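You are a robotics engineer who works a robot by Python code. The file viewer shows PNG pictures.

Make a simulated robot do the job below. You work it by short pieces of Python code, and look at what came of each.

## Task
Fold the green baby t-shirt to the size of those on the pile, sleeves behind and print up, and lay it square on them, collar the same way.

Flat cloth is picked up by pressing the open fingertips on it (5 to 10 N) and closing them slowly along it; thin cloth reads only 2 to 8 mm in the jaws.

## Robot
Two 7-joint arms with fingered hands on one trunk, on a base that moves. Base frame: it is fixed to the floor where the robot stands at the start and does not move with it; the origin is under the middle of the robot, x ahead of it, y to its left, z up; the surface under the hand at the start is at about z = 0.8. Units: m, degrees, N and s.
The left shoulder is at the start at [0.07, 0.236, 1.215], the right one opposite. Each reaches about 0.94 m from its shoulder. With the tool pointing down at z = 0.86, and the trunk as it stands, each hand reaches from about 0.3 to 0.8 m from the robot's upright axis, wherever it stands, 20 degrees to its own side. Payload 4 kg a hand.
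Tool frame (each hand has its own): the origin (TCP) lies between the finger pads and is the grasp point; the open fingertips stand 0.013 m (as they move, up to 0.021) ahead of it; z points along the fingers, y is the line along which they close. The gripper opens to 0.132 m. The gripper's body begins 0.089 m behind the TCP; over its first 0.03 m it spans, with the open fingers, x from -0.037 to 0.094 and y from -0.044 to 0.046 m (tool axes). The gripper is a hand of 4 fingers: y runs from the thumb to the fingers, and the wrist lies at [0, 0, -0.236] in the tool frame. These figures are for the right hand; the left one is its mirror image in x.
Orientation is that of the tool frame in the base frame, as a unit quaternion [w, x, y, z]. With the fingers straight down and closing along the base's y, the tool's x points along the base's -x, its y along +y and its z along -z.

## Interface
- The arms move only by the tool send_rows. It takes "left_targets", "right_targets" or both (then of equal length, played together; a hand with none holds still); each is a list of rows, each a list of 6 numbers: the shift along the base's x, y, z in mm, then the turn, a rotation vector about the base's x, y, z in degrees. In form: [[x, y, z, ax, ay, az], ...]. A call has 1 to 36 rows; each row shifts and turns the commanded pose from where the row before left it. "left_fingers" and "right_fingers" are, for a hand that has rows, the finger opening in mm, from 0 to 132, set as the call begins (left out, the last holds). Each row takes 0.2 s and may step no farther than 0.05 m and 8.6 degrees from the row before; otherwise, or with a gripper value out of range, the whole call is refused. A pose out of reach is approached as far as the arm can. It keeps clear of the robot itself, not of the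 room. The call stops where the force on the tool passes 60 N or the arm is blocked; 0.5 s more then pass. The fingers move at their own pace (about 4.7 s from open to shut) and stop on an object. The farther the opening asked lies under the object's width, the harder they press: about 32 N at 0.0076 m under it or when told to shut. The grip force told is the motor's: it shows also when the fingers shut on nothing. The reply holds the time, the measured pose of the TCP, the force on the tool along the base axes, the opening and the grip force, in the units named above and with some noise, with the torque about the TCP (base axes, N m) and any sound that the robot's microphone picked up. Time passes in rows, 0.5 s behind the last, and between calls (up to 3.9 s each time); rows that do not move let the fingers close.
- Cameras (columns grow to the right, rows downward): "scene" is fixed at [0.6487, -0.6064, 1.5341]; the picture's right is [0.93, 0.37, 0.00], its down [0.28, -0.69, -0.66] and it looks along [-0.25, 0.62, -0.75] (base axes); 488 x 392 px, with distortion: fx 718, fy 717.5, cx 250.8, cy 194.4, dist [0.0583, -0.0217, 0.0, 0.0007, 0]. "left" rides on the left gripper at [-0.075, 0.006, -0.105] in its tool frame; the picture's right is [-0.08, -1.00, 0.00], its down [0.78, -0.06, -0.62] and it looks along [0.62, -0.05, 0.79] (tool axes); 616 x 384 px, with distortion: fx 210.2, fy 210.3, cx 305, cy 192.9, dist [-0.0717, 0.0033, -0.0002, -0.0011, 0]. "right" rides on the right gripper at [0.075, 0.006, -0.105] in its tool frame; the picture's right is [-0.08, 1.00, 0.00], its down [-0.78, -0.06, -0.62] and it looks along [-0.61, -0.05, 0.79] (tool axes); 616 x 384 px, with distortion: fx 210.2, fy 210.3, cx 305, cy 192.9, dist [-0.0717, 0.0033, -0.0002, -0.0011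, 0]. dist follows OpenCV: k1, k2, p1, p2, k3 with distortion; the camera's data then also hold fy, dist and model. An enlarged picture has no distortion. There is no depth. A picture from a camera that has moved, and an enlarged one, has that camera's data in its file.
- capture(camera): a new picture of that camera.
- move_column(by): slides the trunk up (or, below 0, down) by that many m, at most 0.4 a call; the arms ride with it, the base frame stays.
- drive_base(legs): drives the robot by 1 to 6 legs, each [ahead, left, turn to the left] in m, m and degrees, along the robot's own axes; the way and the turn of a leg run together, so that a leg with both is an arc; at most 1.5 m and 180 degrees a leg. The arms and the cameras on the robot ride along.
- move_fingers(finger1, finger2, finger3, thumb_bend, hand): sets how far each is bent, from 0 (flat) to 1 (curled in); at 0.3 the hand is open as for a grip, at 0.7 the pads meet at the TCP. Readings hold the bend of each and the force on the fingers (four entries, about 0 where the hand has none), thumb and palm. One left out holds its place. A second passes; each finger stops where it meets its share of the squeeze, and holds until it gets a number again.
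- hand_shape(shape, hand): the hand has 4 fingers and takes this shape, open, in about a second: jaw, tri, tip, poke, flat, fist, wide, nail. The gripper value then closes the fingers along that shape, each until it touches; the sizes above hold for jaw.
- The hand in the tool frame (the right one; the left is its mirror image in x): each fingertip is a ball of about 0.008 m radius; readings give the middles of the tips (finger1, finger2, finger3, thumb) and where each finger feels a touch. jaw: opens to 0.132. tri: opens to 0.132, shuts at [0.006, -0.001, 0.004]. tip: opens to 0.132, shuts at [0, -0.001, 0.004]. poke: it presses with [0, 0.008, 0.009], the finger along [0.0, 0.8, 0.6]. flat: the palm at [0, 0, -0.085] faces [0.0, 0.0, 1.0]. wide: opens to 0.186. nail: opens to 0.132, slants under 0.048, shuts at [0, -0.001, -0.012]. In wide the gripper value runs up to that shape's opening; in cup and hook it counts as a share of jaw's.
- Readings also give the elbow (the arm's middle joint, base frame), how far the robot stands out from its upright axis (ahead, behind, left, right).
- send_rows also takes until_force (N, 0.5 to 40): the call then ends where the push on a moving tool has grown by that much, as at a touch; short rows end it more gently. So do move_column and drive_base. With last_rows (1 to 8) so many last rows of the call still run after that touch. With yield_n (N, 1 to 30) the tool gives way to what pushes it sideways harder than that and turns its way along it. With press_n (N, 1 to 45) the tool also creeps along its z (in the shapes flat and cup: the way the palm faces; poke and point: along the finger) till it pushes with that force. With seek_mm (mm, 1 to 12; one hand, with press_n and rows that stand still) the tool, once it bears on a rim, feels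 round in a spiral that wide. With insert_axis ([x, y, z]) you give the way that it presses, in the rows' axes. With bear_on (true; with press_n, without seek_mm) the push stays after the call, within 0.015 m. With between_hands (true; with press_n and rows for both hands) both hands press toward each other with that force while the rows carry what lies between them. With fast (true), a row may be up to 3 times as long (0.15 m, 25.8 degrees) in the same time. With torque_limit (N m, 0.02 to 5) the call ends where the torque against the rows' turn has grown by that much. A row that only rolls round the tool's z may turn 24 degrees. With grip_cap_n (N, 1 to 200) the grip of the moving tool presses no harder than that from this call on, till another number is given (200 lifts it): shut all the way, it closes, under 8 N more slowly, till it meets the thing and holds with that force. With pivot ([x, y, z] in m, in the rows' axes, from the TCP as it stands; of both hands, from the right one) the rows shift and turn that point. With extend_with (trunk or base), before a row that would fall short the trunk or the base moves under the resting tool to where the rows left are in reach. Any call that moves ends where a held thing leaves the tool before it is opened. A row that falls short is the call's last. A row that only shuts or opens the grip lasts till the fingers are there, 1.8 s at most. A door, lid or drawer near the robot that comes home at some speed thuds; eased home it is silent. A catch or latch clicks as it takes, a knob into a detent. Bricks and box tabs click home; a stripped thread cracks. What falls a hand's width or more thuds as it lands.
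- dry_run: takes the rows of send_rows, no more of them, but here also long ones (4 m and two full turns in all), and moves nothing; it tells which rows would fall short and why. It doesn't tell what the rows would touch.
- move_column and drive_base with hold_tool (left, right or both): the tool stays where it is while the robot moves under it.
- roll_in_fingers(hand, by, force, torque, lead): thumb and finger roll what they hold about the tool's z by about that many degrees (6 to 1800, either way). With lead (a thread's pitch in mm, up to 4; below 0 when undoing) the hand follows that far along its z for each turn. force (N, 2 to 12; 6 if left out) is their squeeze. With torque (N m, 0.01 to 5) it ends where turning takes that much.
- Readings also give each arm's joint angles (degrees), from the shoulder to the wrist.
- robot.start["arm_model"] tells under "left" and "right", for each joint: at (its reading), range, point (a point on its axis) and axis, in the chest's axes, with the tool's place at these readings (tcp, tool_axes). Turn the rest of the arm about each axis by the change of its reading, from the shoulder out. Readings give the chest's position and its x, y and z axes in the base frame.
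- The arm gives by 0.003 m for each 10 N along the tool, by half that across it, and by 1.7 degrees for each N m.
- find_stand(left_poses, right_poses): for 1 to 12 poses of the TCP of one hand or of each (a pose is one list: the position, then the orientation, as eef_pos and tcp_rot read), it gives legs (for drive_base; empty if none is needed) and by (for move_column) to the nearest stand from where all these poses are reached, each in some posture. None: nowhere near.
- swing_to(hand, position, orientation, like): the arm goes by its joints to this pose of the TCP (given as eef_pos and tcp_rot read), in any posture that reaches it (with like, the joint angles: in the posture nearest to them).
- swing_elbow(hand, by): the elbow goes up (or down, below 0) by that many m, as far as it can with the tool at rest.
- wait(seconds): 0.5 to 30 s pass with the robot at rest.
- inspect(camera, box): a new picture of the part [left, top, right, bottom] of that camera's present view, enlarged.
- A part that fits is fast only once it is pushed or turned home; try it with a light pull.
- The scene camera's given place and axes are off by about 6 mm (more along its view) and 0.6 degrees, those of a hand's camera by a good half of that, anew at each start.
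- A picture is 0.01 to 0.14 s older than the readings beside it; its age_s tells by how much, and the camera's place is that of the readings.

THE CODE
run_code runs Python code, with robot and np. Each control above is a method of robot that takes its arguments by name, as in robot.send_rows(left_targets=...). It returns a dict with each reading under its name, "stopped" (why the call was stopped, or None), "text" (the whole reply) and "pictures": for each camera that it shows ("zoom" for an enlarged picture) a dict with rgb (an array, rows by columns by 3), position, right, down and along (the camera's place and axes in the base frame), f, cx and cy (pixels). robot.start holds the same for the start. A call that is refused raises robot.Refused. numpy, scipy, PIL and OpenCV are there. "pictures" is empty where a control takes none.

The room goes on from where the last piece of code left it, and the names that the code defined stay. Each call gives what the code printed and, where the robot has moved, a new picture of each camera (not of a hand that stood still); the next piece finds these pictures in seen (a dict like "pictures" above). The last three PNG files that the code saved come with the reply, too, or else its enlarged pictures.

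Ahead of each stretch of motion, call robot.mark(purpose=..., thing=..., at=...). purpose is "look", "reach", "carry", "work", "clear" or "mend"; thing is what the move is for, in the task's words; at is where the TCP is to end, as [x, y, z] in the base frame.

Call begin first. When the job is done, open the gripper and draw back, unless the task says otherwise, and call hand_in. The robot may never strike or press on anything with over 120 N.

Request:
begin()

```text
The code runs in /workdir/runs/start0.
time: 0.0
left_eef_pos: [0.4872, 0.0025, 1.0564]
left_tcp_rot: [0.001, -0.004, 1.0, 0.004]
left_force: [0.0, 0.0, 0.0]
left_torque: [0.0, 0.0, 0.0]
left_opening: 0.132
left_finger_force: 0.1
left_shape: jaw
left_bend: [0.3, 0.3, 0.3, 0.3]
left_finger forces: [0.0, 0.0, 0.0, 0.1, 0.0, 0.0]
left_fingertips: [[-0.0232, 0.0748, 0.0047], [0.0, 0.0746, 0.0052], [0.0228, 0.0739, 0.0051], [-0.0004, -0.0765, 0.0038]]
left_joint angles: [127.4, 9.4, -110.4, 98.6, -71.2, 34.2, -91.4]
left_elbow: [0.3529, 0.2631, 1.417]
right_eef_pos: [0.5237, -0.4125, 1.1154]
right_tcp_rot: [-0.004, 0.002, 1.0, -0.001]
right_force: [0.0, 0.0, 0.0]
right_torque: [0.0, 0.0, 0.0]
right_opening: 0.132
right_finger_force: 0.0
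right_shape: jaw
right_bend: [0.3, 0.3, 0.3, 0.3]
right_finger forces: [0.1, 0.0, 0.0, 0.0, 0.0, 0.0]
right_fingertips: [[0.0239, 0.0737, 0.0054], [0.0005, 0.0747, 0.005], [-0.0228, 0.0747, 0.005], [0.0003, -0.0754, 0.0049]]
right_joint angles: [-28.8, 139.6, 27.8, 91.3, -76.7, 41.5, 31.3]
right_elbow: [0.2259, -0.449, 1.4419]
trunk travel left (down, up): [-0.694, 0.246]
robot x, y, heading: [-0.0017, 0.0004, 0.0]
stands out: [0.59, 0.29, 0.32, 0.53]
chest position: [0.0042, -0.0019, 1.2147]
chest axes: [[1.0, 0.0, -0.0035], [0.0, 1.0, 0.0013], [0.0035, -0.0013, 1.0]]
at 0 s; pictures: scene, right, left
```

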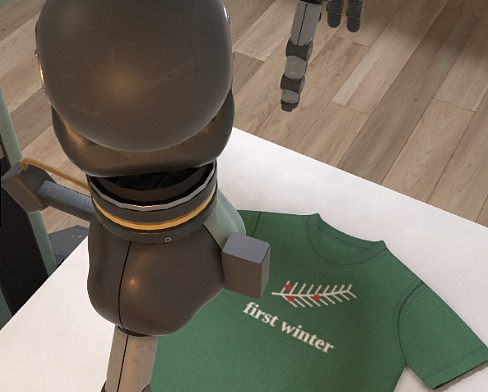

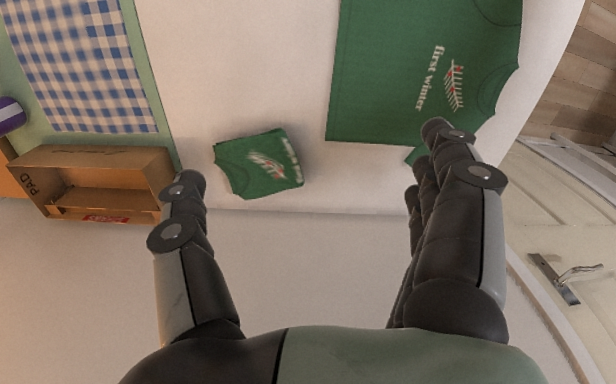

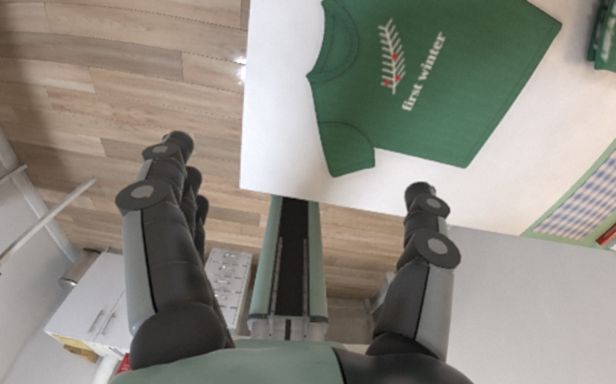

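```python
import numpy as np, cv2, json
from PIL import Image
P=robot.start['pictures']
for k,v in P.items():
    print(k,{a:(np.round(b,4).tolist() if isinstance(b,(list,np.ndarray)) else b) for a,b in v.items() if a!='rgb'})
print(robot.start.keys())
print(robot.start['arm_model'])
for k in ['right','left']:
    Image.fromarray(P[k]['rgb']).resize((616*2,384*2),Image.LANCZOS).save(f'{k}0.png')
Image.fromarray(P['scene']['rgb']).resize((488*2,392*2),Image.LANCZOS).save('scene0.png')
```

```text
scene {'position': [0.6487, -0.6064, 1.5341], 'right': [0.9282, 0.3721, 0.0], 'down': [0.2785, -0.6948, -0.6631], 'along': [-0.2468, 0.6155, -0.7485], 'f': 718.0, 'cx': 250.8, 'cy': 194.4, 'fy': 717.5, 'dist': [0.0583, -0.0217, 0.0, 0.0007, 0.0], 'model': 'radial', 'age_s': 0.041}
right {'position': [0.4499, -0.4062, 1.2198], 'right': [0.0832, 0.9965, -0.0024], 'down': [0.7878, -0.0643, 0.6125], 'along': [0.6102, -0.0528, -0.7904], 'f': 210.2, 'cx': 305.0, 'cy': 192.9, 'fy': 210.3, 'dist': [-0.0717, 0.0033, -0.0002, -0.0011, 0.0], 'model': 'radial', 'age_s': 0.037}
left {'position': [0.5626, 0.0079, 1.1606], 'right': [0.0839, -0.9965, -0.0061], 'down': [-0.7862, -0.0699, 0.6141], 'along': [-0.6123, -0.0467, -0.7893], 'f': 210.2, 'cx': 305.0, 'cy': 192.9, 'fy': 210.3, 'dist': [-0.0717, 0.0033, -0.0002, -0.0011, 0.0], 'model': 'radial', 'age_s': 0.026}
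dict_keys(['stopped', 'text', 'time', 'left_eef_pos', 'left_tcp_rot', 'left_force', 'left_torque', 'left_opening', 'left_finger_force', 'left_shape', 'left_bend', 'left_finger forces', 'left_fingertips', 'left_joint angles', 'left_elbow', 'right_eef_pos', 'right_tcp_rot', 'right_force', 'right_torque', 'right_opening', 'right_finger_force', 'right_shape', 'right_bend', 'right_finger forces', 'right_fingertips', 'right_joint angles', 'right_elbow', 'trunk travel left (down, up)', 'robot x, y, heading', 'stands out', 'chest position', 'chest axes', 'pictures', 'arm_model'])
{'left': {'at': [127.42, 9.42, -110.36, 98.57, -71.2, 34.15, -91.38], 'range': [[-66.0, 170.0], [-23.0, 147.0], [-147.0, 147.0], [2.0, 144.0], [-84.0, 84.0], [-115.0, 115.0], [-172.0, 172.0]], 'point': [[0.0658, 0.1639, 0.0003], [0.0658, 0.2371, 0.0002], [0.1472, 0.2543, 0.0629], [0.3477, 0.2652, 0.2036], [0.4334, 0.0028, 0.1462], [0.4779, 0.0044, 0.0817], [0.4784, 0.0046, 0.0267]], 'axis': [[0.0, -1.0, 0.0013], [-0.6104, 0.0011, 0.7921], [-0.7815, -0.1644, -0.6019], [0.5272, 0.3421, -0.7779], [-0.8225, -0.0247, -0.5683], [-0.0323, 0.9995, 0.0034], [-0.0082, -0.0036, 1.0]], 'slides': [False, False, False, False, False, False, False], 'tcp': [0.4799, 0.0053, -0.1547], 'tool_axes': [[-0.9999, -0.0083, -0.0082], [-0.0083, 1.0, 0.0035], [0.0082, 0.0036, -1.0]]}, 'right': {'at': [-28.8, 139.64, 27.81, 91.34, -76.68, 41.53, 31.28], 'range': [[-66.0, 170.0], [-23.0, 147.0], [-147.0, 147.0], [2.0, 144.0], [-84.0, 84.0], [-115.0, 115.0], [-172.0, 172.0]], 'point': [[0.0658, -0.1606, 0.0007], [0.0658, -0.2339, 0.0008], [0.1038, -0.3013, 0.0706], [0.2214, -0.4474, 0.2285], [0.4892, -0.3637, 0.2006], [0.516, -0.4085, 0.1421], [0.516, -0.4088, 0.0871]], 'axis': [[0.0, -1.0, 0.0013], [-0.878, 0.0006, 0.4787], [0.3648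, -0.6467, 0.6699], [-0.1355, 0.6749, 0.7253], [0.3862, -0.6382, 0.666], [0.8567, 0.5158, -0.0024], [0.0, -0.0046, -1.0]], 'slides': [False, False, False, False, False, False, False], 'tcp': [0.516, -0.4096, -0.0943], 'tool_axes': [[-1.0, 0.0039, 0.0], [0.0039, 1.0, -0.0046], [0.0, -0.0046, -1.0]]}}
at 0 s; pictures: right0.png, left0.png, scene0.png
```

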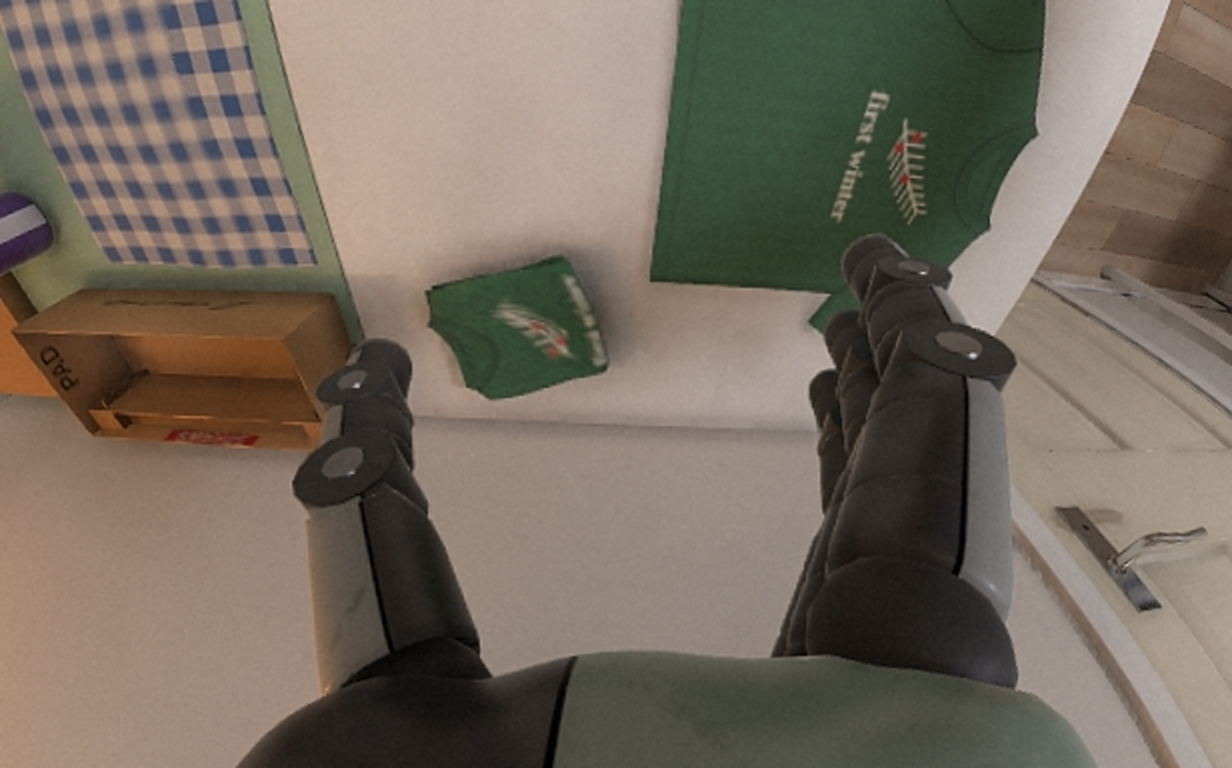

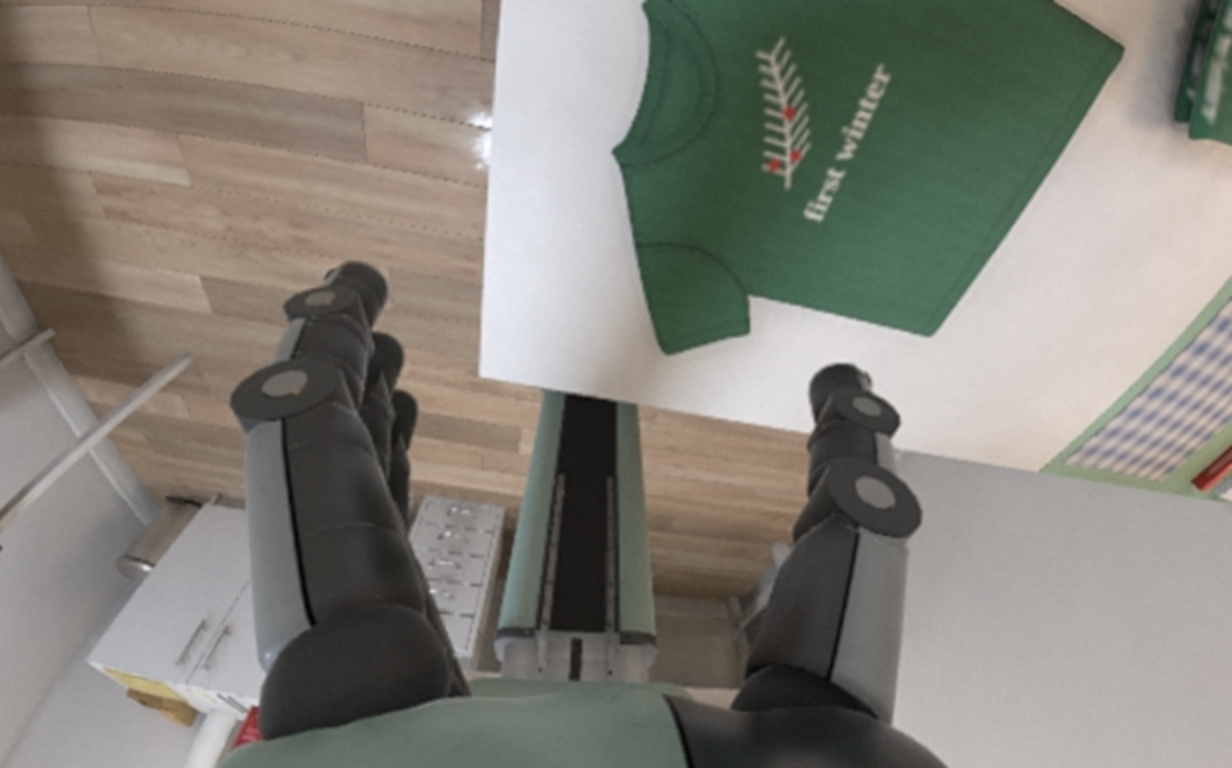

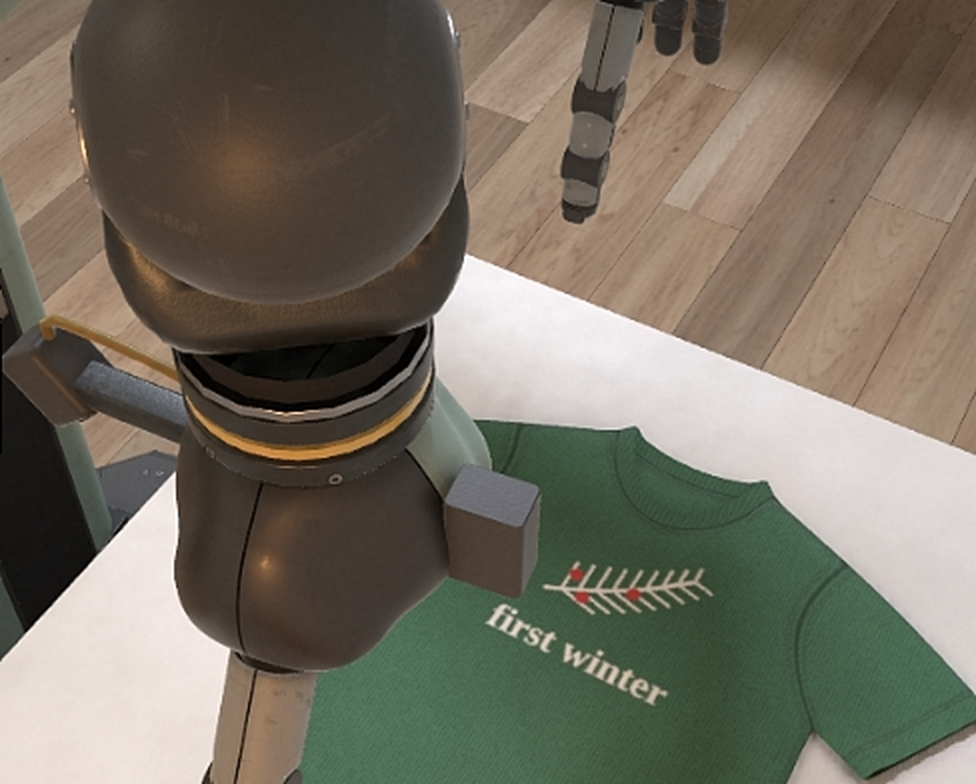

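```python
def cam(p):
    R=np.array([p['right'],p['down'],p['along']],float)
    K=np.array([[p['f'],0,p['cx']],[0,p.get('fy',p['f']),p['cy']],[0,0,1]],float)
    d=np.array(p.get('dist',[0,0,0,0,0]),float)
    return R,np.array(p['position'],float),K,d
def proj(p,X):
    R,t,K,d=cam(p); X=np.asarray(X,float).reshape(-1,3)
    c=(X-t)@R.T
    x=c[:,0]/c[:,2];y=c[:,1]/c[:,2];r2=x*x+y*y
    k=1+d[0]*r2+d[1]*r2*r2+d[4]*r2**3
    xd=x*k+2*d[2]*x*y+d[3]*(r2+2*x*x); yd=y*k+d[2]*(r2+2*y*y)+2*d[3]*x*y
    u=np.stack([K[0,0]*xd+K[0,2],K[1,1]*yd+K[1,2]],1)
    u[(c[:,2]<=0.01)|(r2>5)]=-1e4
    return u
def ray(p,uv):
    R,t,K,d=cam(p)
    n=cv2.undistortPointsIter(np.array(uv,float).reshape(-1,1,2),K,d,None,None,(cv2.TERM_CRITERIA_COUNT,100,0)).reshape(-1,2)
    v=np.c_[n,np.ones(len(n))]@R
    return t,v/np.linalg.norm(v,axis=1,keepdims=True)
def onz(p,uv,z=0.8):
    t,v=ray(p,uv); return t+v*((z-t[2])/v[:,2])[:,None]
def tri(obs):
    A=np.zeros((3,3));b=np.zeros(3);L=[]
    for p,uv in obs:
        t,v=ray(p,uv);v=v[0];M=np.eye(3)-np.outer(v,v);A+=M;b+=M@t;L.append((M,t))
    X=np.linalg.solve(A,b);return X,[round(float(np.linalg.norm(M@(X-t))),4) for M,t in L]
def top(p,z=0.8,xr=(0.2,1.0),yr=(-0.85,0.05),s=1200,grid=0.05,name=None):
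    # picture: up = +x, left = +y
    H=int((xr[1]-xr[0])*s);W=int((yr[1]-yr[0])*s)
    xs=xr[1]-(np.arange(H)+.5)/s; ys=yr[1]-(np.arange(W)+.5)/s
    Xg,Yg=np.meshgrid(xs,ys,indexing='ij')
    u=proj(p,np.stack([Xg,Yg,np.full_like(Xg,z)],-1)).reshape(H,W,2).astype(np.float32)
    im=cv2.remap(np.ascontiguousarray(p['rgb']),u[...,0],u[...,1],cv2.INTER_CUBIC)
    if grid:
        ov=im.copy()
        for x in np.arange(np.ceil(xr[0]/grid-1e-6)*grid,xr[1],grid):
            r=int((xr[1]-x)*s);cv2.line(ov,(0,r),(W,r),(0,120,255),1);cv2.putText(im,f'{x:.2f}',(2,r-2),0,0.4,(255,0,0),1);cv2.putText(ov,f'{x:.2f}',(2,r-2),0,0.4,(255,0,0),1)
        for y in np.arange(np.ceil(yr[0]/grid-1e-6)*grid,yr[1],grid):
            c=int((yr[1]-y)*s);cv2.line(ov,(c,0),(c,H),(0,120,255),1);cv2.putText(im,f'{y:.2f}',(c+2,12),0,0.4,(255,0,0),1);cv2.putText(ov,f'{y:.2f}',(c+2,12),0,0.4,(255,0,0),1)
        im=cv2.addWeighted(im,0.65,ov,0.35,0)
    if name: Image.fromarray(im).save(name)
    return im
for k in P: top(P[k],name=f'top_{k}.png')
```

```text
at 0 s; pictures: top_scene.png, top_right.png, top_left.png
```

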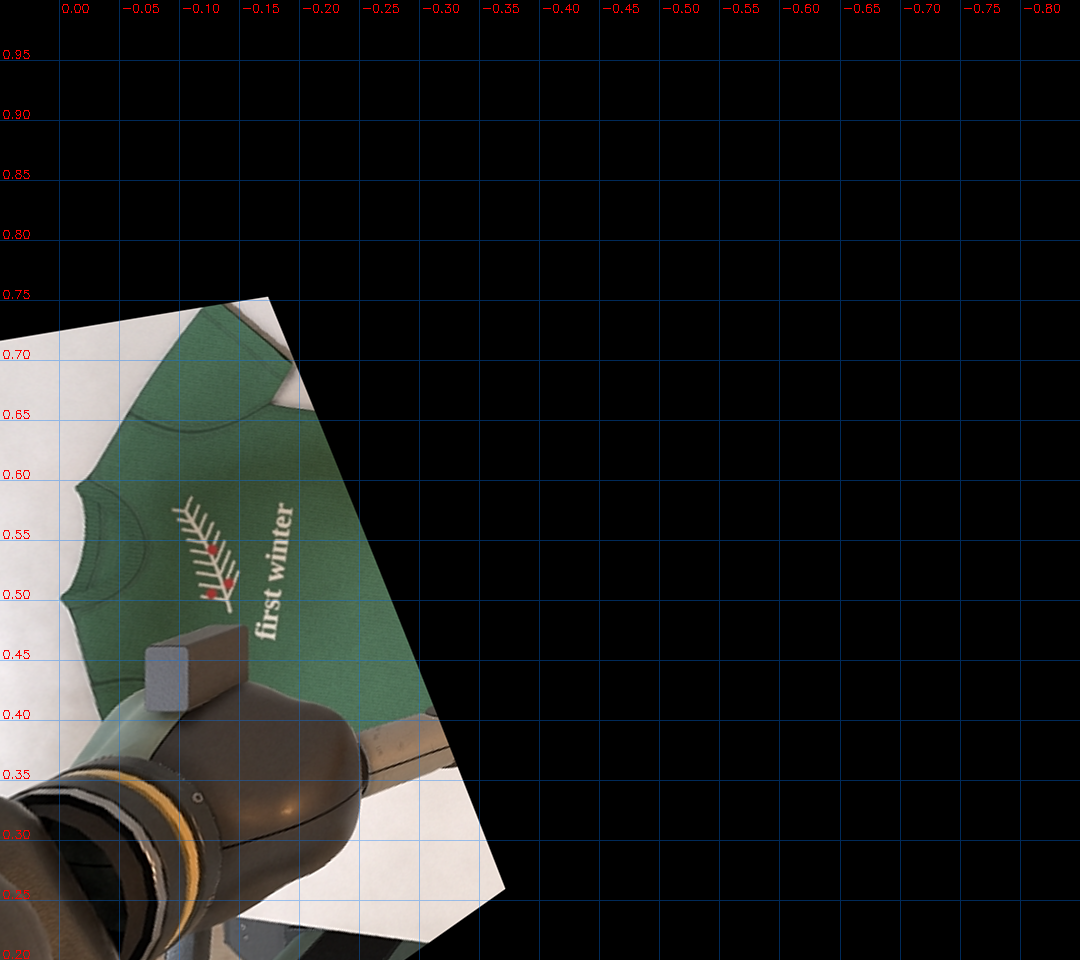

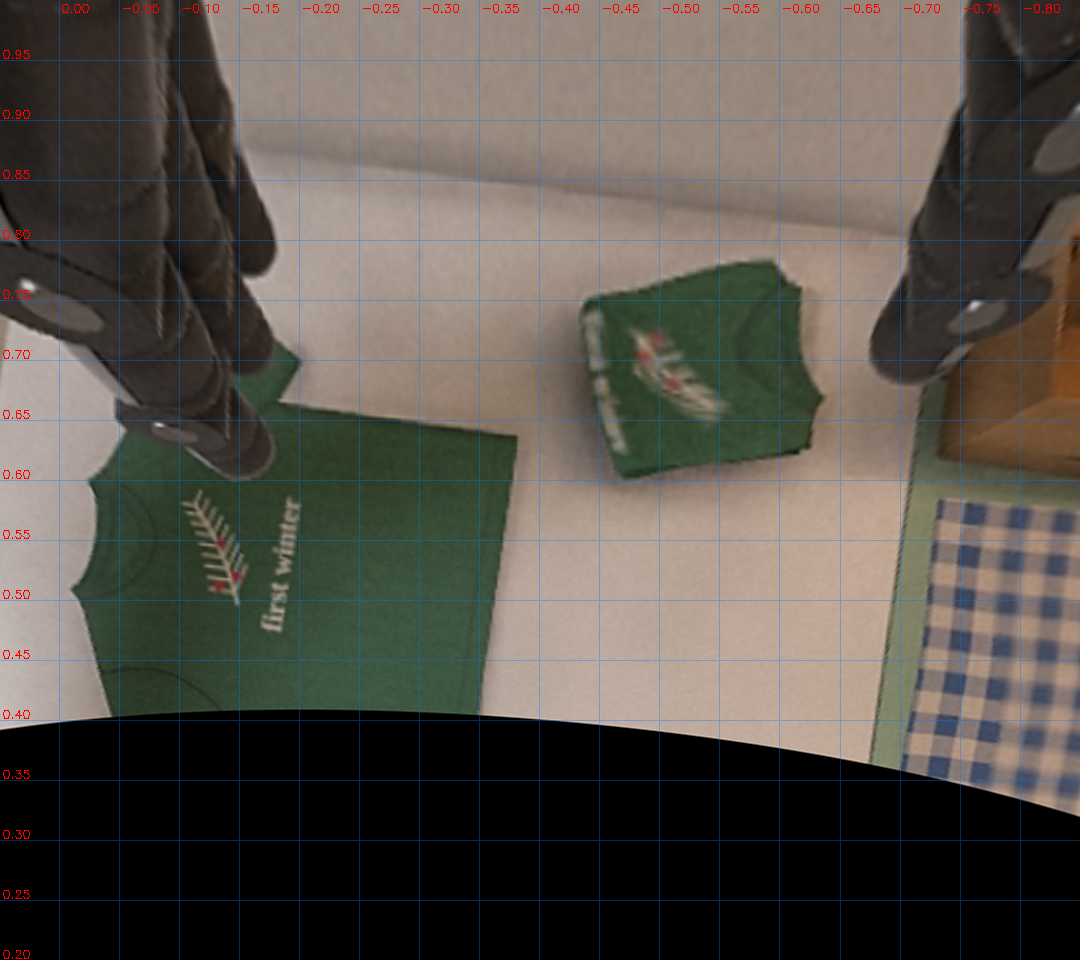

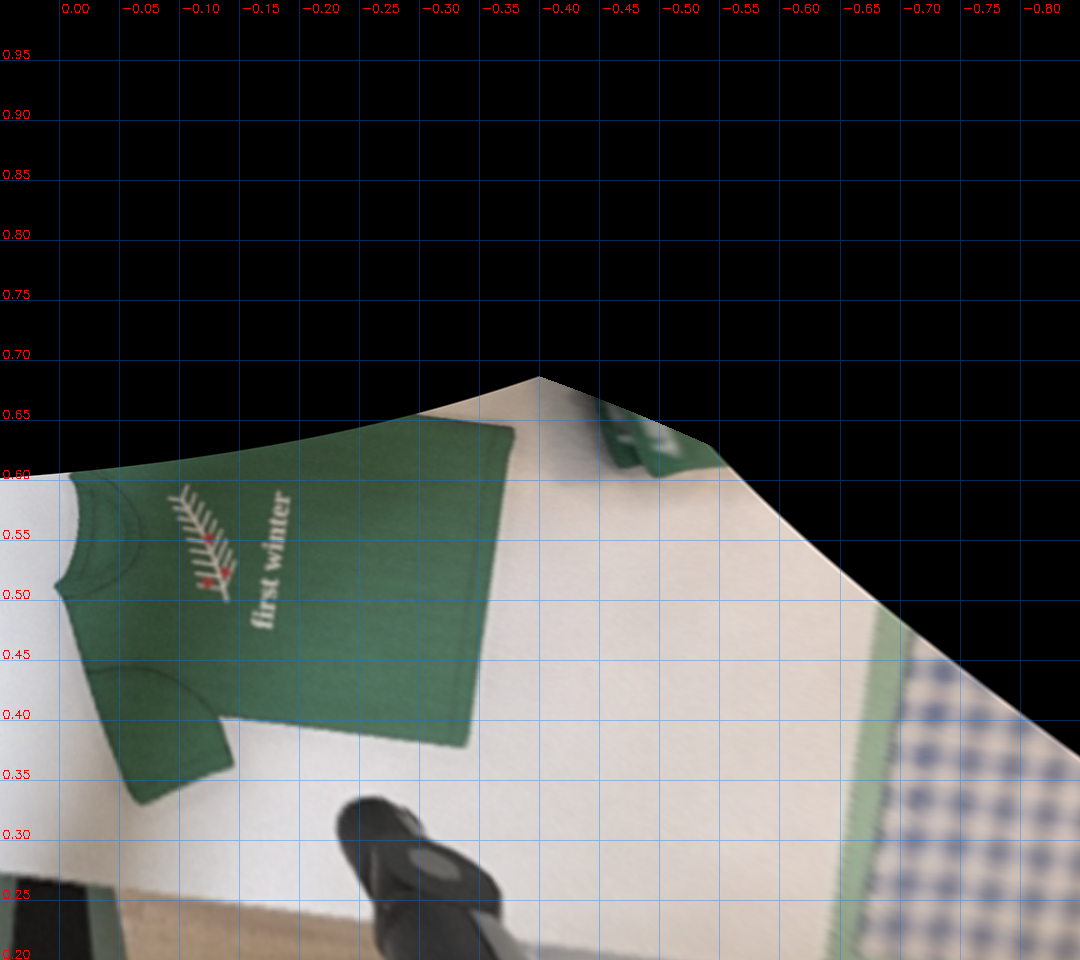

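```python
Z={}
Z['pile']=robot.inspect(camera='right',box=[200,110,330,215])['pictures']['zoom']
Z['pileL']=robot.inspect(camera='left',box=[536,0,616,90])['pictures']['zoom']
Z['sceneS']=robot.inspect(camera='scene',box=[330,260,488,392])['pictures']['zoom']
for k,v in Z.items(): print(k,v['rgb'].shape,{a:(np.round(b,4).tolist() if isinstance(b,(list,np.ndarray)) else b) for a,b in v.items() if a!='rgb'})
```

```text
pile (385, 616, 3) {'position': [0.4499, -0.4062, 1.2198], 'right': [0.0832, 0.9965, -0.0024], 'down': [0.7878, -0.0643, 0.6125], 'along': [0.6102, -0.0528, -0.7904], 'f': 751.0, 'cx': 455.5, 'cy': 304.6, 'age_s': 0.037}
pileL (385, 616, 3) {'position': [0.5626, 0.0079, 1.1606], 'right': [0.0839, -0.9965, -0.0061], 'down': [-0.7862, -0.0699, 0.6141], 'along': [-0.6123, -0.0467, -0.7893], 'f': 453.2, 'cx': -434.8, 'cy': 638.8, 'age_s': 0.026}
sceneS (392, 488, 3) {'position': [0.6487, -0.6064, 1.5341], 'right': [0.9282, 0.3721, 0.0], 'down': [0.2785, -0.6948, -0.6631], 'along': [-0.2468, 0.6155, -0.7485], 'f': 2138.1, 'cx': -224.0, 'cy': -194.3, 'age_s': 0.041}
at 0 s; pictures: 002_zoom.png, 003_zoom.png, 004_zoom.png
```

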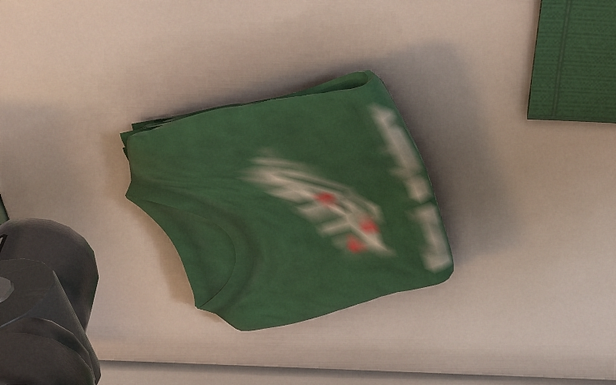

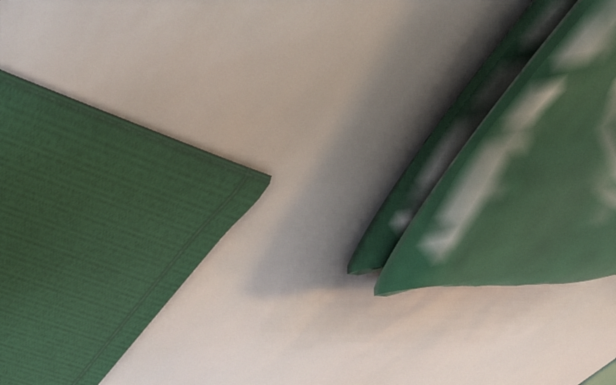

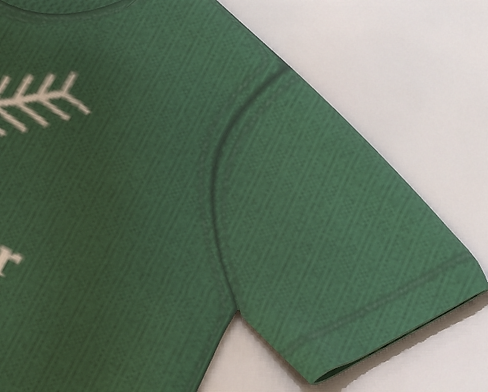

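```python
Z['pile2']=robot.inspect(camera='right',box=[208,122,312,204])['pictures']['zoom']
Z['shirtR']=robot.inspect(camera='right',box=[320,0,530,170])['pictures']['zoom']
Z['shirtL']=robot.inspect(camera='left',box=[295,0,570,185])['pictures']['zoom']
def big(p,name,s=2):
    im=Image.fromarray(p['rgb']); im.resize((im.width*s,im.height*s),Image.LANCZOS).save(name)
big(Z['pile2'],'a.png');big(Z['shirtR'],'b.png');big(Z['shirtL'],'c.png')
```

```text
at 0 s; pictures: a.png, b.png, c.png
```

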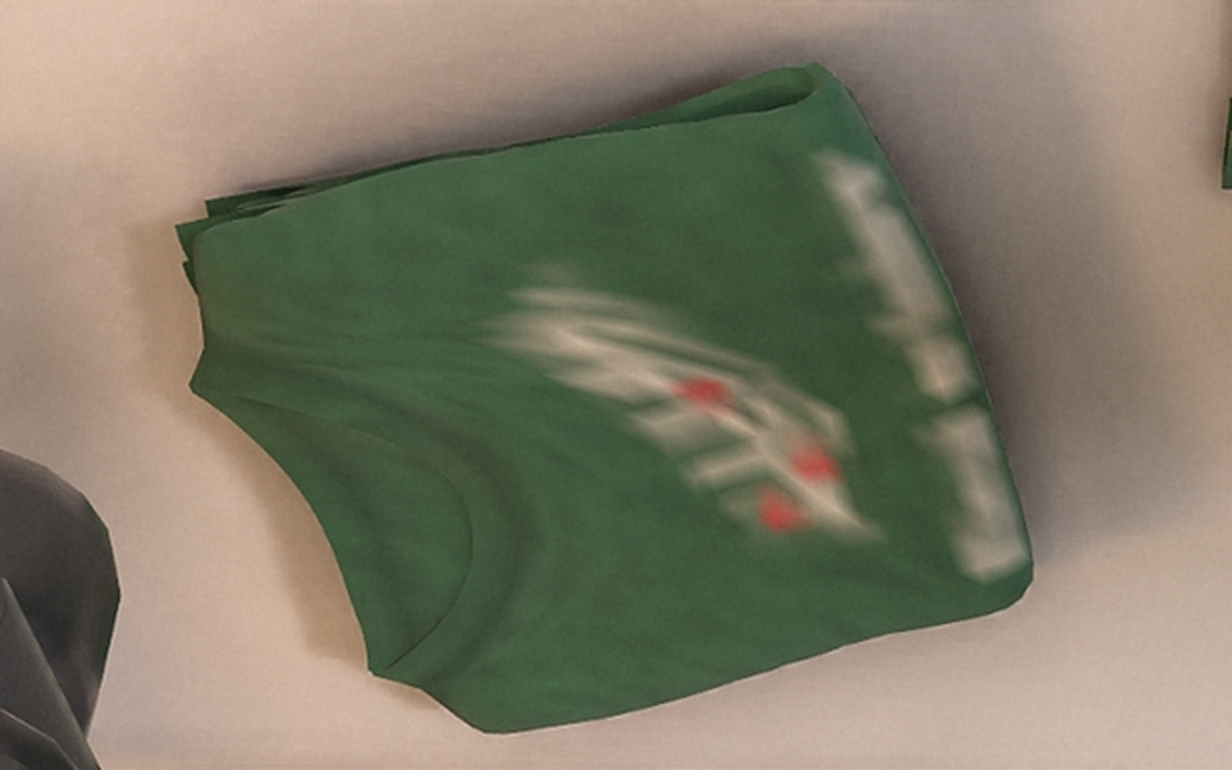

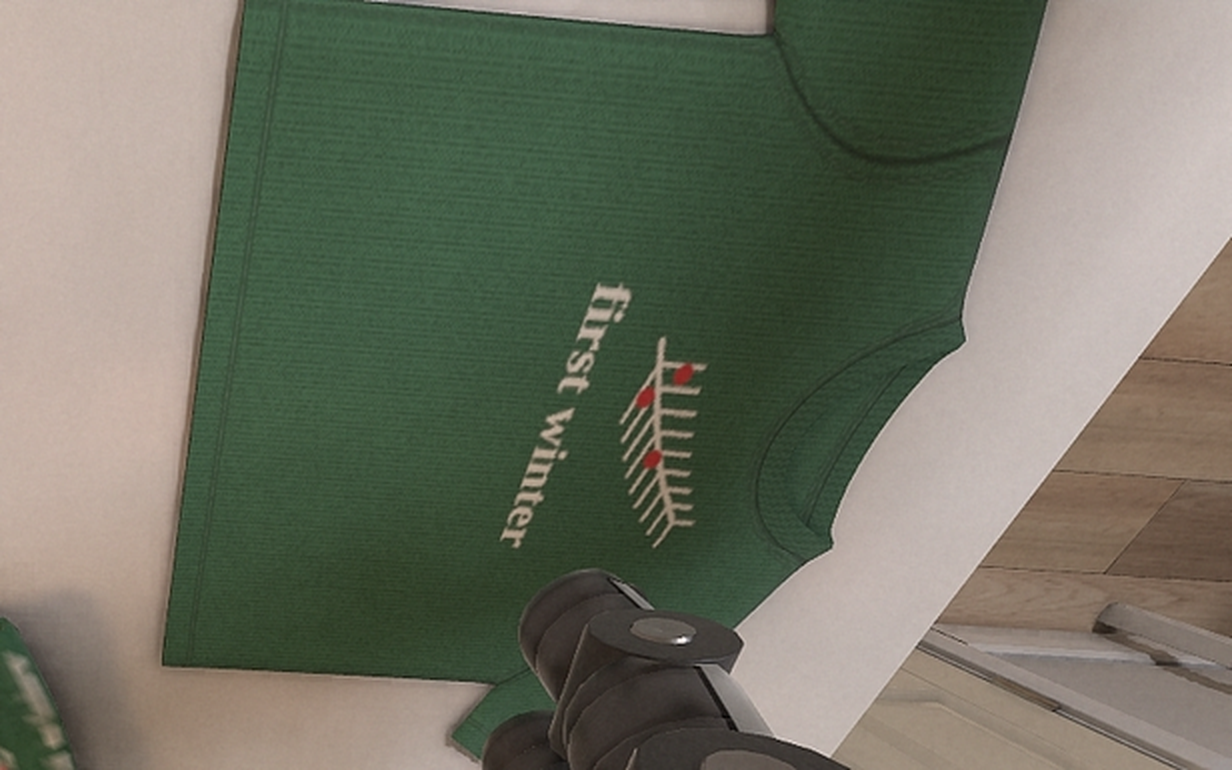

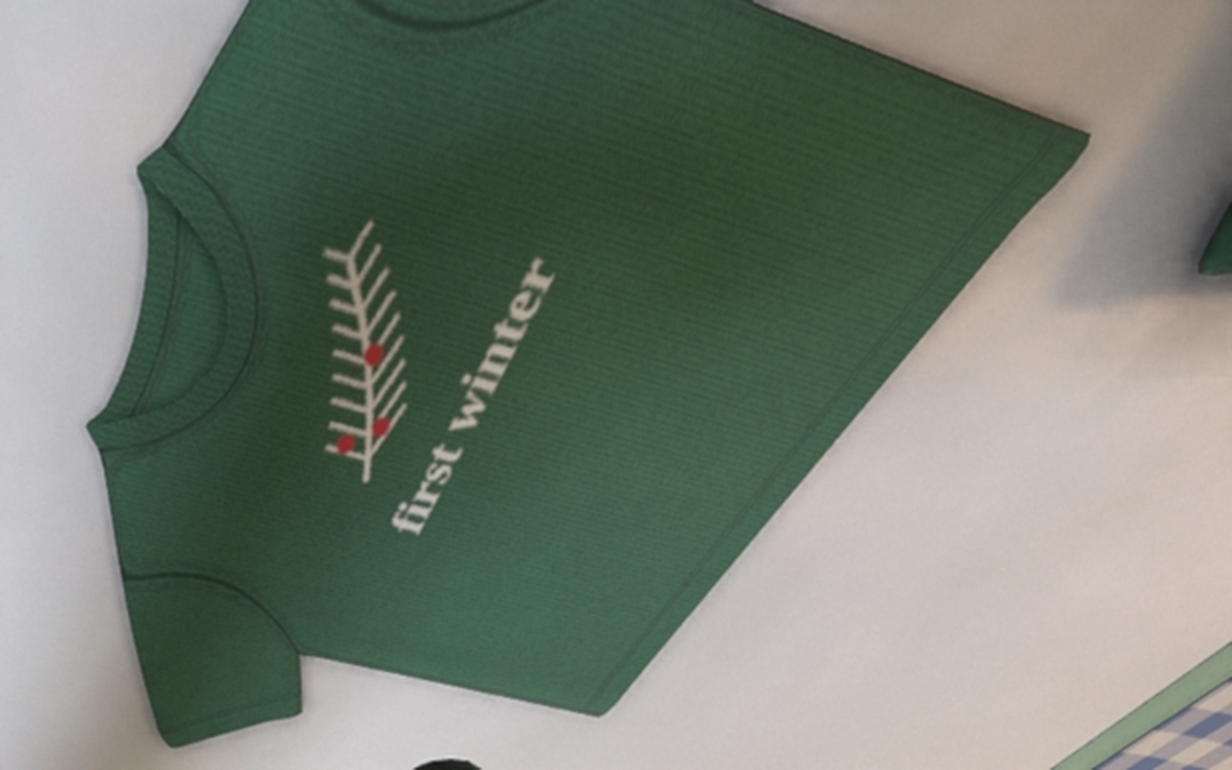

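```python
np.set_printoptions(precision=4,suppress=True)
h=lambda u,v:[(u+.5)/2-.5,(v+.5)/2-.5]
R_=Z['shirtR'];L_=Z['shirtL'];S_=P['scene']
F={'tipN':(h(965,344),h(87,426),h(637,427)),'tipF':(h(833,546),h(137,168),h(767,481)),
'dot1':(h(684,374),h(346,444),h(577,574)),'dot2':(h(646,397),h(381,427),h(582,597)),'dot3':(h(653,459),h(374,355),h(634,594)),
'hemF':(h(163,665),h(1090,134),None),'pitN':(h(774,35),h(301,654),None),'shN':(h(1009,137),h(124,577),h(519,424)),'pitF':(h(490,683),h(755,2),h(813,732))}
for k,(a,b,c) in F.items():
    obs=[(R_,a),(L_,b)]+([(S_,c)] if c else [])
    print(k,*tri(obs),'| z=.803:',*[onz(p,u,0.803)[0,:2] for p,u in obs])
for k,u in {'hemN':h(601,716),'cuffNlow':h(301,713),'cuffNtop':h(171,748),'neckN':h(103,450),'neckF':h(166,143)}.items(): print(k,onz(L_,u,0.803)[0])
for k,u in {'cuffFlow':[312,383],'cuffFtop':[492,286],'shF':[291,66]}.items(): print(k,onz(Z['sceneS'],u,0.803)[0])
print('pile corner',tri([(Z['pile2'],h(825,80)),(Z['pileL'],[376,294])]),tri([(Z['pile2'],h(815,63)),(Z['pileL'],[349,272])]))
print('pile r',tri([(Z['pile2'],h(835,160)),(Z['pileL'],[430,255])]))
for z in (0.81,0.82,0.83,0.84):
    pts=onz(Z['pile2'],[h(190,385),h(369,670),h(197,238),h(487,732),h(828,82),h(1030,595),h(780,515),h(815,463),h(705,390)],z)[:,:2]
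    d=lambda i,j:round(float(np.linalg.norm(pts[i]-pts[j])),4)
    print(z,'tips',d(0,1),'wid sh',d(2,3),'wid fold',d(4,5),'lenN',d(2,4),'lenF',d(3,5),'dot13',d(6,8),'dot23',d(7,8),'tip-dot3',d(0,8),d(1,8));print(pts.round(3).tolist())
```

```text
tipN [0.5079 0.0027 0.7935] [0.0049, 0.0025, 0.0064] | z=.803: [ 0.5104 -0.0099] [0.5113 0.0044] [ 0.5033 -0.0029]
tipF [ 0.6005 -0.0098  0.793 ] [0.0045, 0.0041, 0.0066] | z=.803: [ 0.5986 -0.024 ] [ 0.6031 -0.0077] [ 0.5948 -0.015 ]
dot1 [ 0.5106 -0.1267  0.7972] [0.0034, 0.0032, 0.0057] | z=.803: [ 0.5118 -0.1334] [ 0.5144 -0.1233] [ 0.5061 -0.128 ]
dot2 [ 0.519  -0.1413  0.7973] [0.0032, 0.0034, 0.0057] | z=.803: [ 0.52   -0.1477] [ 0.523  -0.1378] [ 0.5145 -0.1425]
dot3 [ 0.5474 -0.1275  0.7971] [0.0034, 0.0034, 0.0056] | z=.803: [ 0.5477 -0.1345] [ 0.5508 -0.124 ] [ 0.5428 -0.1288]
hemF [ 0.6422 -0.38    0.7967] [0.0026, 0.0026] | z=.803: [ 0.6365 -0.38  ] [ 0.6434 -0.3748]
pitN [ 0.3999 -0.1371  0.7946] [0.0007, 0.0007] | z=.803: [ 0.4016 -0.1427] [ 0.4029 -0.1336]
shN [ 0.4341 -0.0245  0.7938] [0.0049, 0.0026, 0.007] | z=.803: [ 0.4389 -0.0354] [ 0.4397 -0.0225] [ 0.4296 -0.0297]
pitF [ 0.6564 -0.1996  0.8324] [0.0068, 0.0031, 0.0079] | z=.803: [ 0.6639 -0.1864] [ 0.664 -0.222] [ 0.664  -0.1782]
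hemN [ 0.3775 -0.336   0.803 ]
cuffNlow [ 0.363  -0.1454  0.803 ]
cuffNtop [ 0.3293 -0.0674  0.803 ]
neckN [ 0.5016 -0.0045  0.803 ]
neckF [ 0.6111 -0.0181  0.803 ]
cuffFlow [ 0.6968 -0.1956  0.803 ]
cuffFtop [ 0.7518 -0.1306  0.803 ]
shF [ 0.6581 -0.0593  0.803 ]
pile corner (array([ 0.598 , -0.4649,  0.8228]), [0.0009, 0.0009]) (array([ 0.6066, -0.471 ,  0.7963]), [0.0036, 0.0036])
pile r (array([ 0.6143, -0.4647,  0.8291]), [0.002, 0.002])
0.81 tips 0.0906 wid sh 0.1526 wid fold 0.1439 lenN 0.1517 lenF 0.157 dot13 0.0391 dot23 0.0325 tip-dot3 0.1242 0.1315
[[0.664, -0.631], [0.753, -0.613], [0.627, -0.616], [0.777, -0.587], [0.602, -0.466], [0.743, -0.434], [0.713, -0.495], [0.698, -0.484], [0.675, -0.507]]
0.82 tips 0.0883 wid sh 0.1489 wid fold 0.1403 lenN 0.148 lenF 0.1532 dot13 0.0381 dot23 0.0317 tip-dot3 0.1212 0.1283
[[0.659, -0.625], [0.745, -0.608], [0.622, -0.611], [0.769, -0.583], [0.599, -0.464], [0.735, -0.433], [0.706, -0.493], [0.692, -0.482], [0.67, -0.505]]
0.83 tips 0.0861 wid sh 0.1452 wid fold 0.1368 lenN 0.1443 lenF 0.1494 dot13 0.0372 dot23 0.0309 tip-dot3 0.1182 0.1251
[[0.653, -0.62], [0.738, -0.603], [0.618, -0.605], [0.761, -0.578], [0.595, -0.463], [0.728, -0.433], [0.7, -0.491], [0.686, -0.48], [0.664, -0.502]]
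0.84 tips 0.0839 wid sh 0.1414 wid fold 0.1333 lenN 0.1406 lenF 0.1455 dot13 0.0362 dot23 0.0301 tip-dot3 0.1152 0.1218
[[0.648, -0.614], [0.731, -0.598], [0.614, -0.6], [0.753, -0.574], [0.591, -0.462], [0.721, -0.432], [0.693, -0.488], [0.68, -0.478], [0.659, -0.5]]
at 0 s; pictures: none, as the robot has not moved
```

```python
from scipy.spatial.transform import Rotation as Rot
from scipy.optimize import least_squares
def q2R(q): return Rot.from_quat([q[1],q[2],q[3],q[0]])
def R2q(R): x,y,z,w=R.as_quat(); return [w,x,y,z]
R0=q2R([0,0,1,0])
def ori(yaw,lean=(0,0)):
    # lean: direction (x,y) in degrees toward which the wrist leans from the vertical
    return Rot.from_rotvec(np.radians([-lean[1],lean[0],0]))*Rot.from_euler('z',yaw,degrees=True)*R0
def pose(p,R): return list(map(float,p))+R2q(R)
AM=robot.start['arm_model']
def fk(side,q,chest):
    m=AM[side];T=np.eye(4);pts=[]
    for i in range(7):
        a=np.array(m['axis'][i]);a/=np.linalg.norm(a);p=np.array(m['point'][i])
        pts.append(T[:3,:3]@p+T[:3,3]+chest)
        Ri=Rot.from_rotvec(a*np.radians(q[i]-m['at'][i])).as_matrix()
        Ti=np.eye(4);Ti[:3,:3]=Ri;Ti[:3,3]=p-Ri@p;T=T@Ti
    return T[:3,:3]@np.array(m['tcp'])+T[:3,3]+chest,Rot.from_matrix(T[:3,:3]@np.array(m['tool_axes']).T),np.array(pts)
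def ik(side,p,R,chest,q0):
    rg=np.array(AM[side]['range']);q0=np.clip(q0,rg[:,0]+.1,rg[:,1]-.1)
    def f(q):
        a,b,_=fk(side,q,chest);return np.r_[(a-p)*1000,np.degrees((b*R.inv()).as_rotvec())*3,(q-q0)*0.01]
    r=least_squares(f,q0,bounds=(rg[:,0],rg[:,1]));return r.x,np.linalg.norm(r.fun[:6])
C0=np.array([0.5535,-0.0085]);th=np.radians(8);U=np.array([np.sin(th),np.cos(th)]);A=np.array([np.cos(th),-np.sin(th)])
sp=lambda a,u:C0+A*a+U*u
Lp=[([*sp(.075,-.042),.815],ori(82)),([*sp(.1,-.042),1.12],ori(82)),([*sp(-.09,-.042),.825],ori(82,(-25,3))),([*sp(.19,-.12),.815],ori(82)),([.43,-.34,.83],ori(82)),([.66,-.45,.85],ori(10))]
Rp=[([*sp(.075,-.33),.815],ori(82)),([*sp(.1,-.33),1.12],ori(82)),([*sp(-.09,-.33),.825],ori(82,(-25,3))),([*sp(.13,-.33),.815],ori(82)),([.55,-.04,.83],ori(82)),([.70,-.6,.85],ori(10))]
print(robot.find_stand(left_poses=[pose(*a) for a in Lp],right_poses=[pose(*a) for a in Rp]))
for ch in ([0.004,0,1.215],[-0.025,-0.25,1.215],[-0.025,-0.25,1.12]):
    print(ch)
    for side,PP in (('left',Lp),('right',Rp)):
        q=np.array(AM[side]['at'])
        for p,R in PP:
            q,e=ik(side,np.array(p),R,np.array(ch),q);print(' ',side,np.round(p,2),q.round(0),round(e,1))
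```

```text
{'stopped': None, 'text': 'legs: None\nby: None', 'legs': None, 'by': None, 'pictures': {}}
[0.004, 0, 1.215]
  left [ 0.62 -0.06  0.82] [  90.  -18. -125.   37.  -68.   28.  -38.] 0.0
  left [ 0.65 -0.06  1.12] [ 126.  -22. -147.   42.  -57.   73.  -27.] 8.3
  left [ 0.46 -0.04  0.82] [ 118.  -16. -136.  114.  -43.  -16.   24.] 0.0
  left [ 0.72 -0.15  0.82] [  90.  -23. -147.   29.  -32.   40.  -15.] 60.4
  left [ 0.43 -0.34  0.83] [ 74. -23. -88.  60. -70. -16. -20.] 66.1
  left [ 0.66 -0.45  0.85] [  69.  -23.  -79.   40.  -40.  -22. -129.] 166.9
  right [ 0.58 -0.35  0.82] [-66. 147.  26.  88. -39.  21. -29.] 5.2
  right [ 0.61 -0.35  1.12] [-47. 147.  46.  72. -84.  38. -54.] 7.0
  right [ 0.42 -0.32  0.82] [-65. 111.  35. 137. -48. -39. -28.] 0.0
  right [ 0.64 -0.35  0.82] [-66. 147.  24.  83. -33.  22. -29.] 29.1
  right [ 0.55 -0.04  0.83] [-66. 147.  45. 113. -32.   3.  -6.] 98.4
  right [ 0.7  -0.6   0.85] [-66. 147.  -4.  60.  -8.  36.  41.] 63.0
[-0.025, -0.25, 1.215]
  left [ 0.62 -0.06  0.82] [  94.   17. -121.   61.  -66.   18.  -52.] 0.0
  left [ 0.65 -0.06  1.12] [ 123.   -1. -147.   42.  -82.   63.  -69.] 0.0
  left [ 0.46 -0.04  0.82] [ 113.   40. -143.  128.  -40.  -30.  -24.] 0.0
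  left [ 0.72 -0.15  0.82] [  87.  -10. -147.   20.  -50.   47.  -45.] 22.5
  left [ 0.43 -0.34  0.83] [ 103.   -9. -120.   88.  -58.   14.   -1.] 0.0
  left [ 0.66 -0.45  0.85] [  95.  -23. -135.   37.  -40.   34.  -89.] 62.4
  right [ 0.58 -0.35  0.82] [-66. 147.  40. 105. -29.   6. -12.] 97.0
  right [ 0.61 -0.35  1.12] [-66. 147.  87.  88. -81.  18. -23.] 65.4
  right [ 0.42 -0.32  0.82] [-66. 147.  41. 133. -34. -27.  -2.] 68.5
  right [ 0.64 -0.35  0.82] [-66. 147.  39. 100. -26.   7. -15.] 115.4
  right [ 0.55 -0.04  0.83] [-66. 147.  51. 118. -17.  -1.   0.] 262.2
  right [ 0.7  -0.6   0.85] [-66. 147.  28.  75. -30.  23.  40.] 64.5
[-0.025, -0.25, 1.12]
  left [ 0.62 -0.06  0.82] [ 104.   18. -120.   66.  -72.   23.  -51.] 0.0
  left [ 0.65 -0.06  1.12] [ 132.    0. -147.   43.  -84.   65.  -71.] 20.9
  left [ 0.46 -0.04  0.82] [ 129.   41. -141.  134.  -48.  -18.  -17.] 0.0
  left [ 0.72 -0.15  0.82] [  97.  -10. -147.   24.  -57.   53.  -48.] 18.5
  left [ 0.43 -0.34  0.83] [ 113.   -6. -114.   92.  -63.   23.    1.] 0.0
  left [ 0.66 -0.45  0.85] [ 107.  -23. -139.   41.  -36.   45.  -81.] 58.2
  right [ 0.58 -0.35  0.82] [-66. 147.  55. 101. -48.  12. -12.] 65.7
  right [ 0.61 -0.35  1.12] [-56. 147.  86.  85. -82.  25. -24.] 79.7
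  right [ 0.42 -0.32  0.82] [-66. 147.  63. 136. -61. -18.  14.] 42.6
  right [ 0.64 -0.35  0.82] [-66. 147.  52.  96. -42.  12. -16.] 82.9
  right [ 0.55 -0.04  0.83] [-66. 147.  59. 116. -23.   2.   3.] 226.0
  right [ 0.7  -0.6   0.85] [-66. 147.  43.  66. -54.  28.  28.] 44.4
at 0 s; pictures: scene
```

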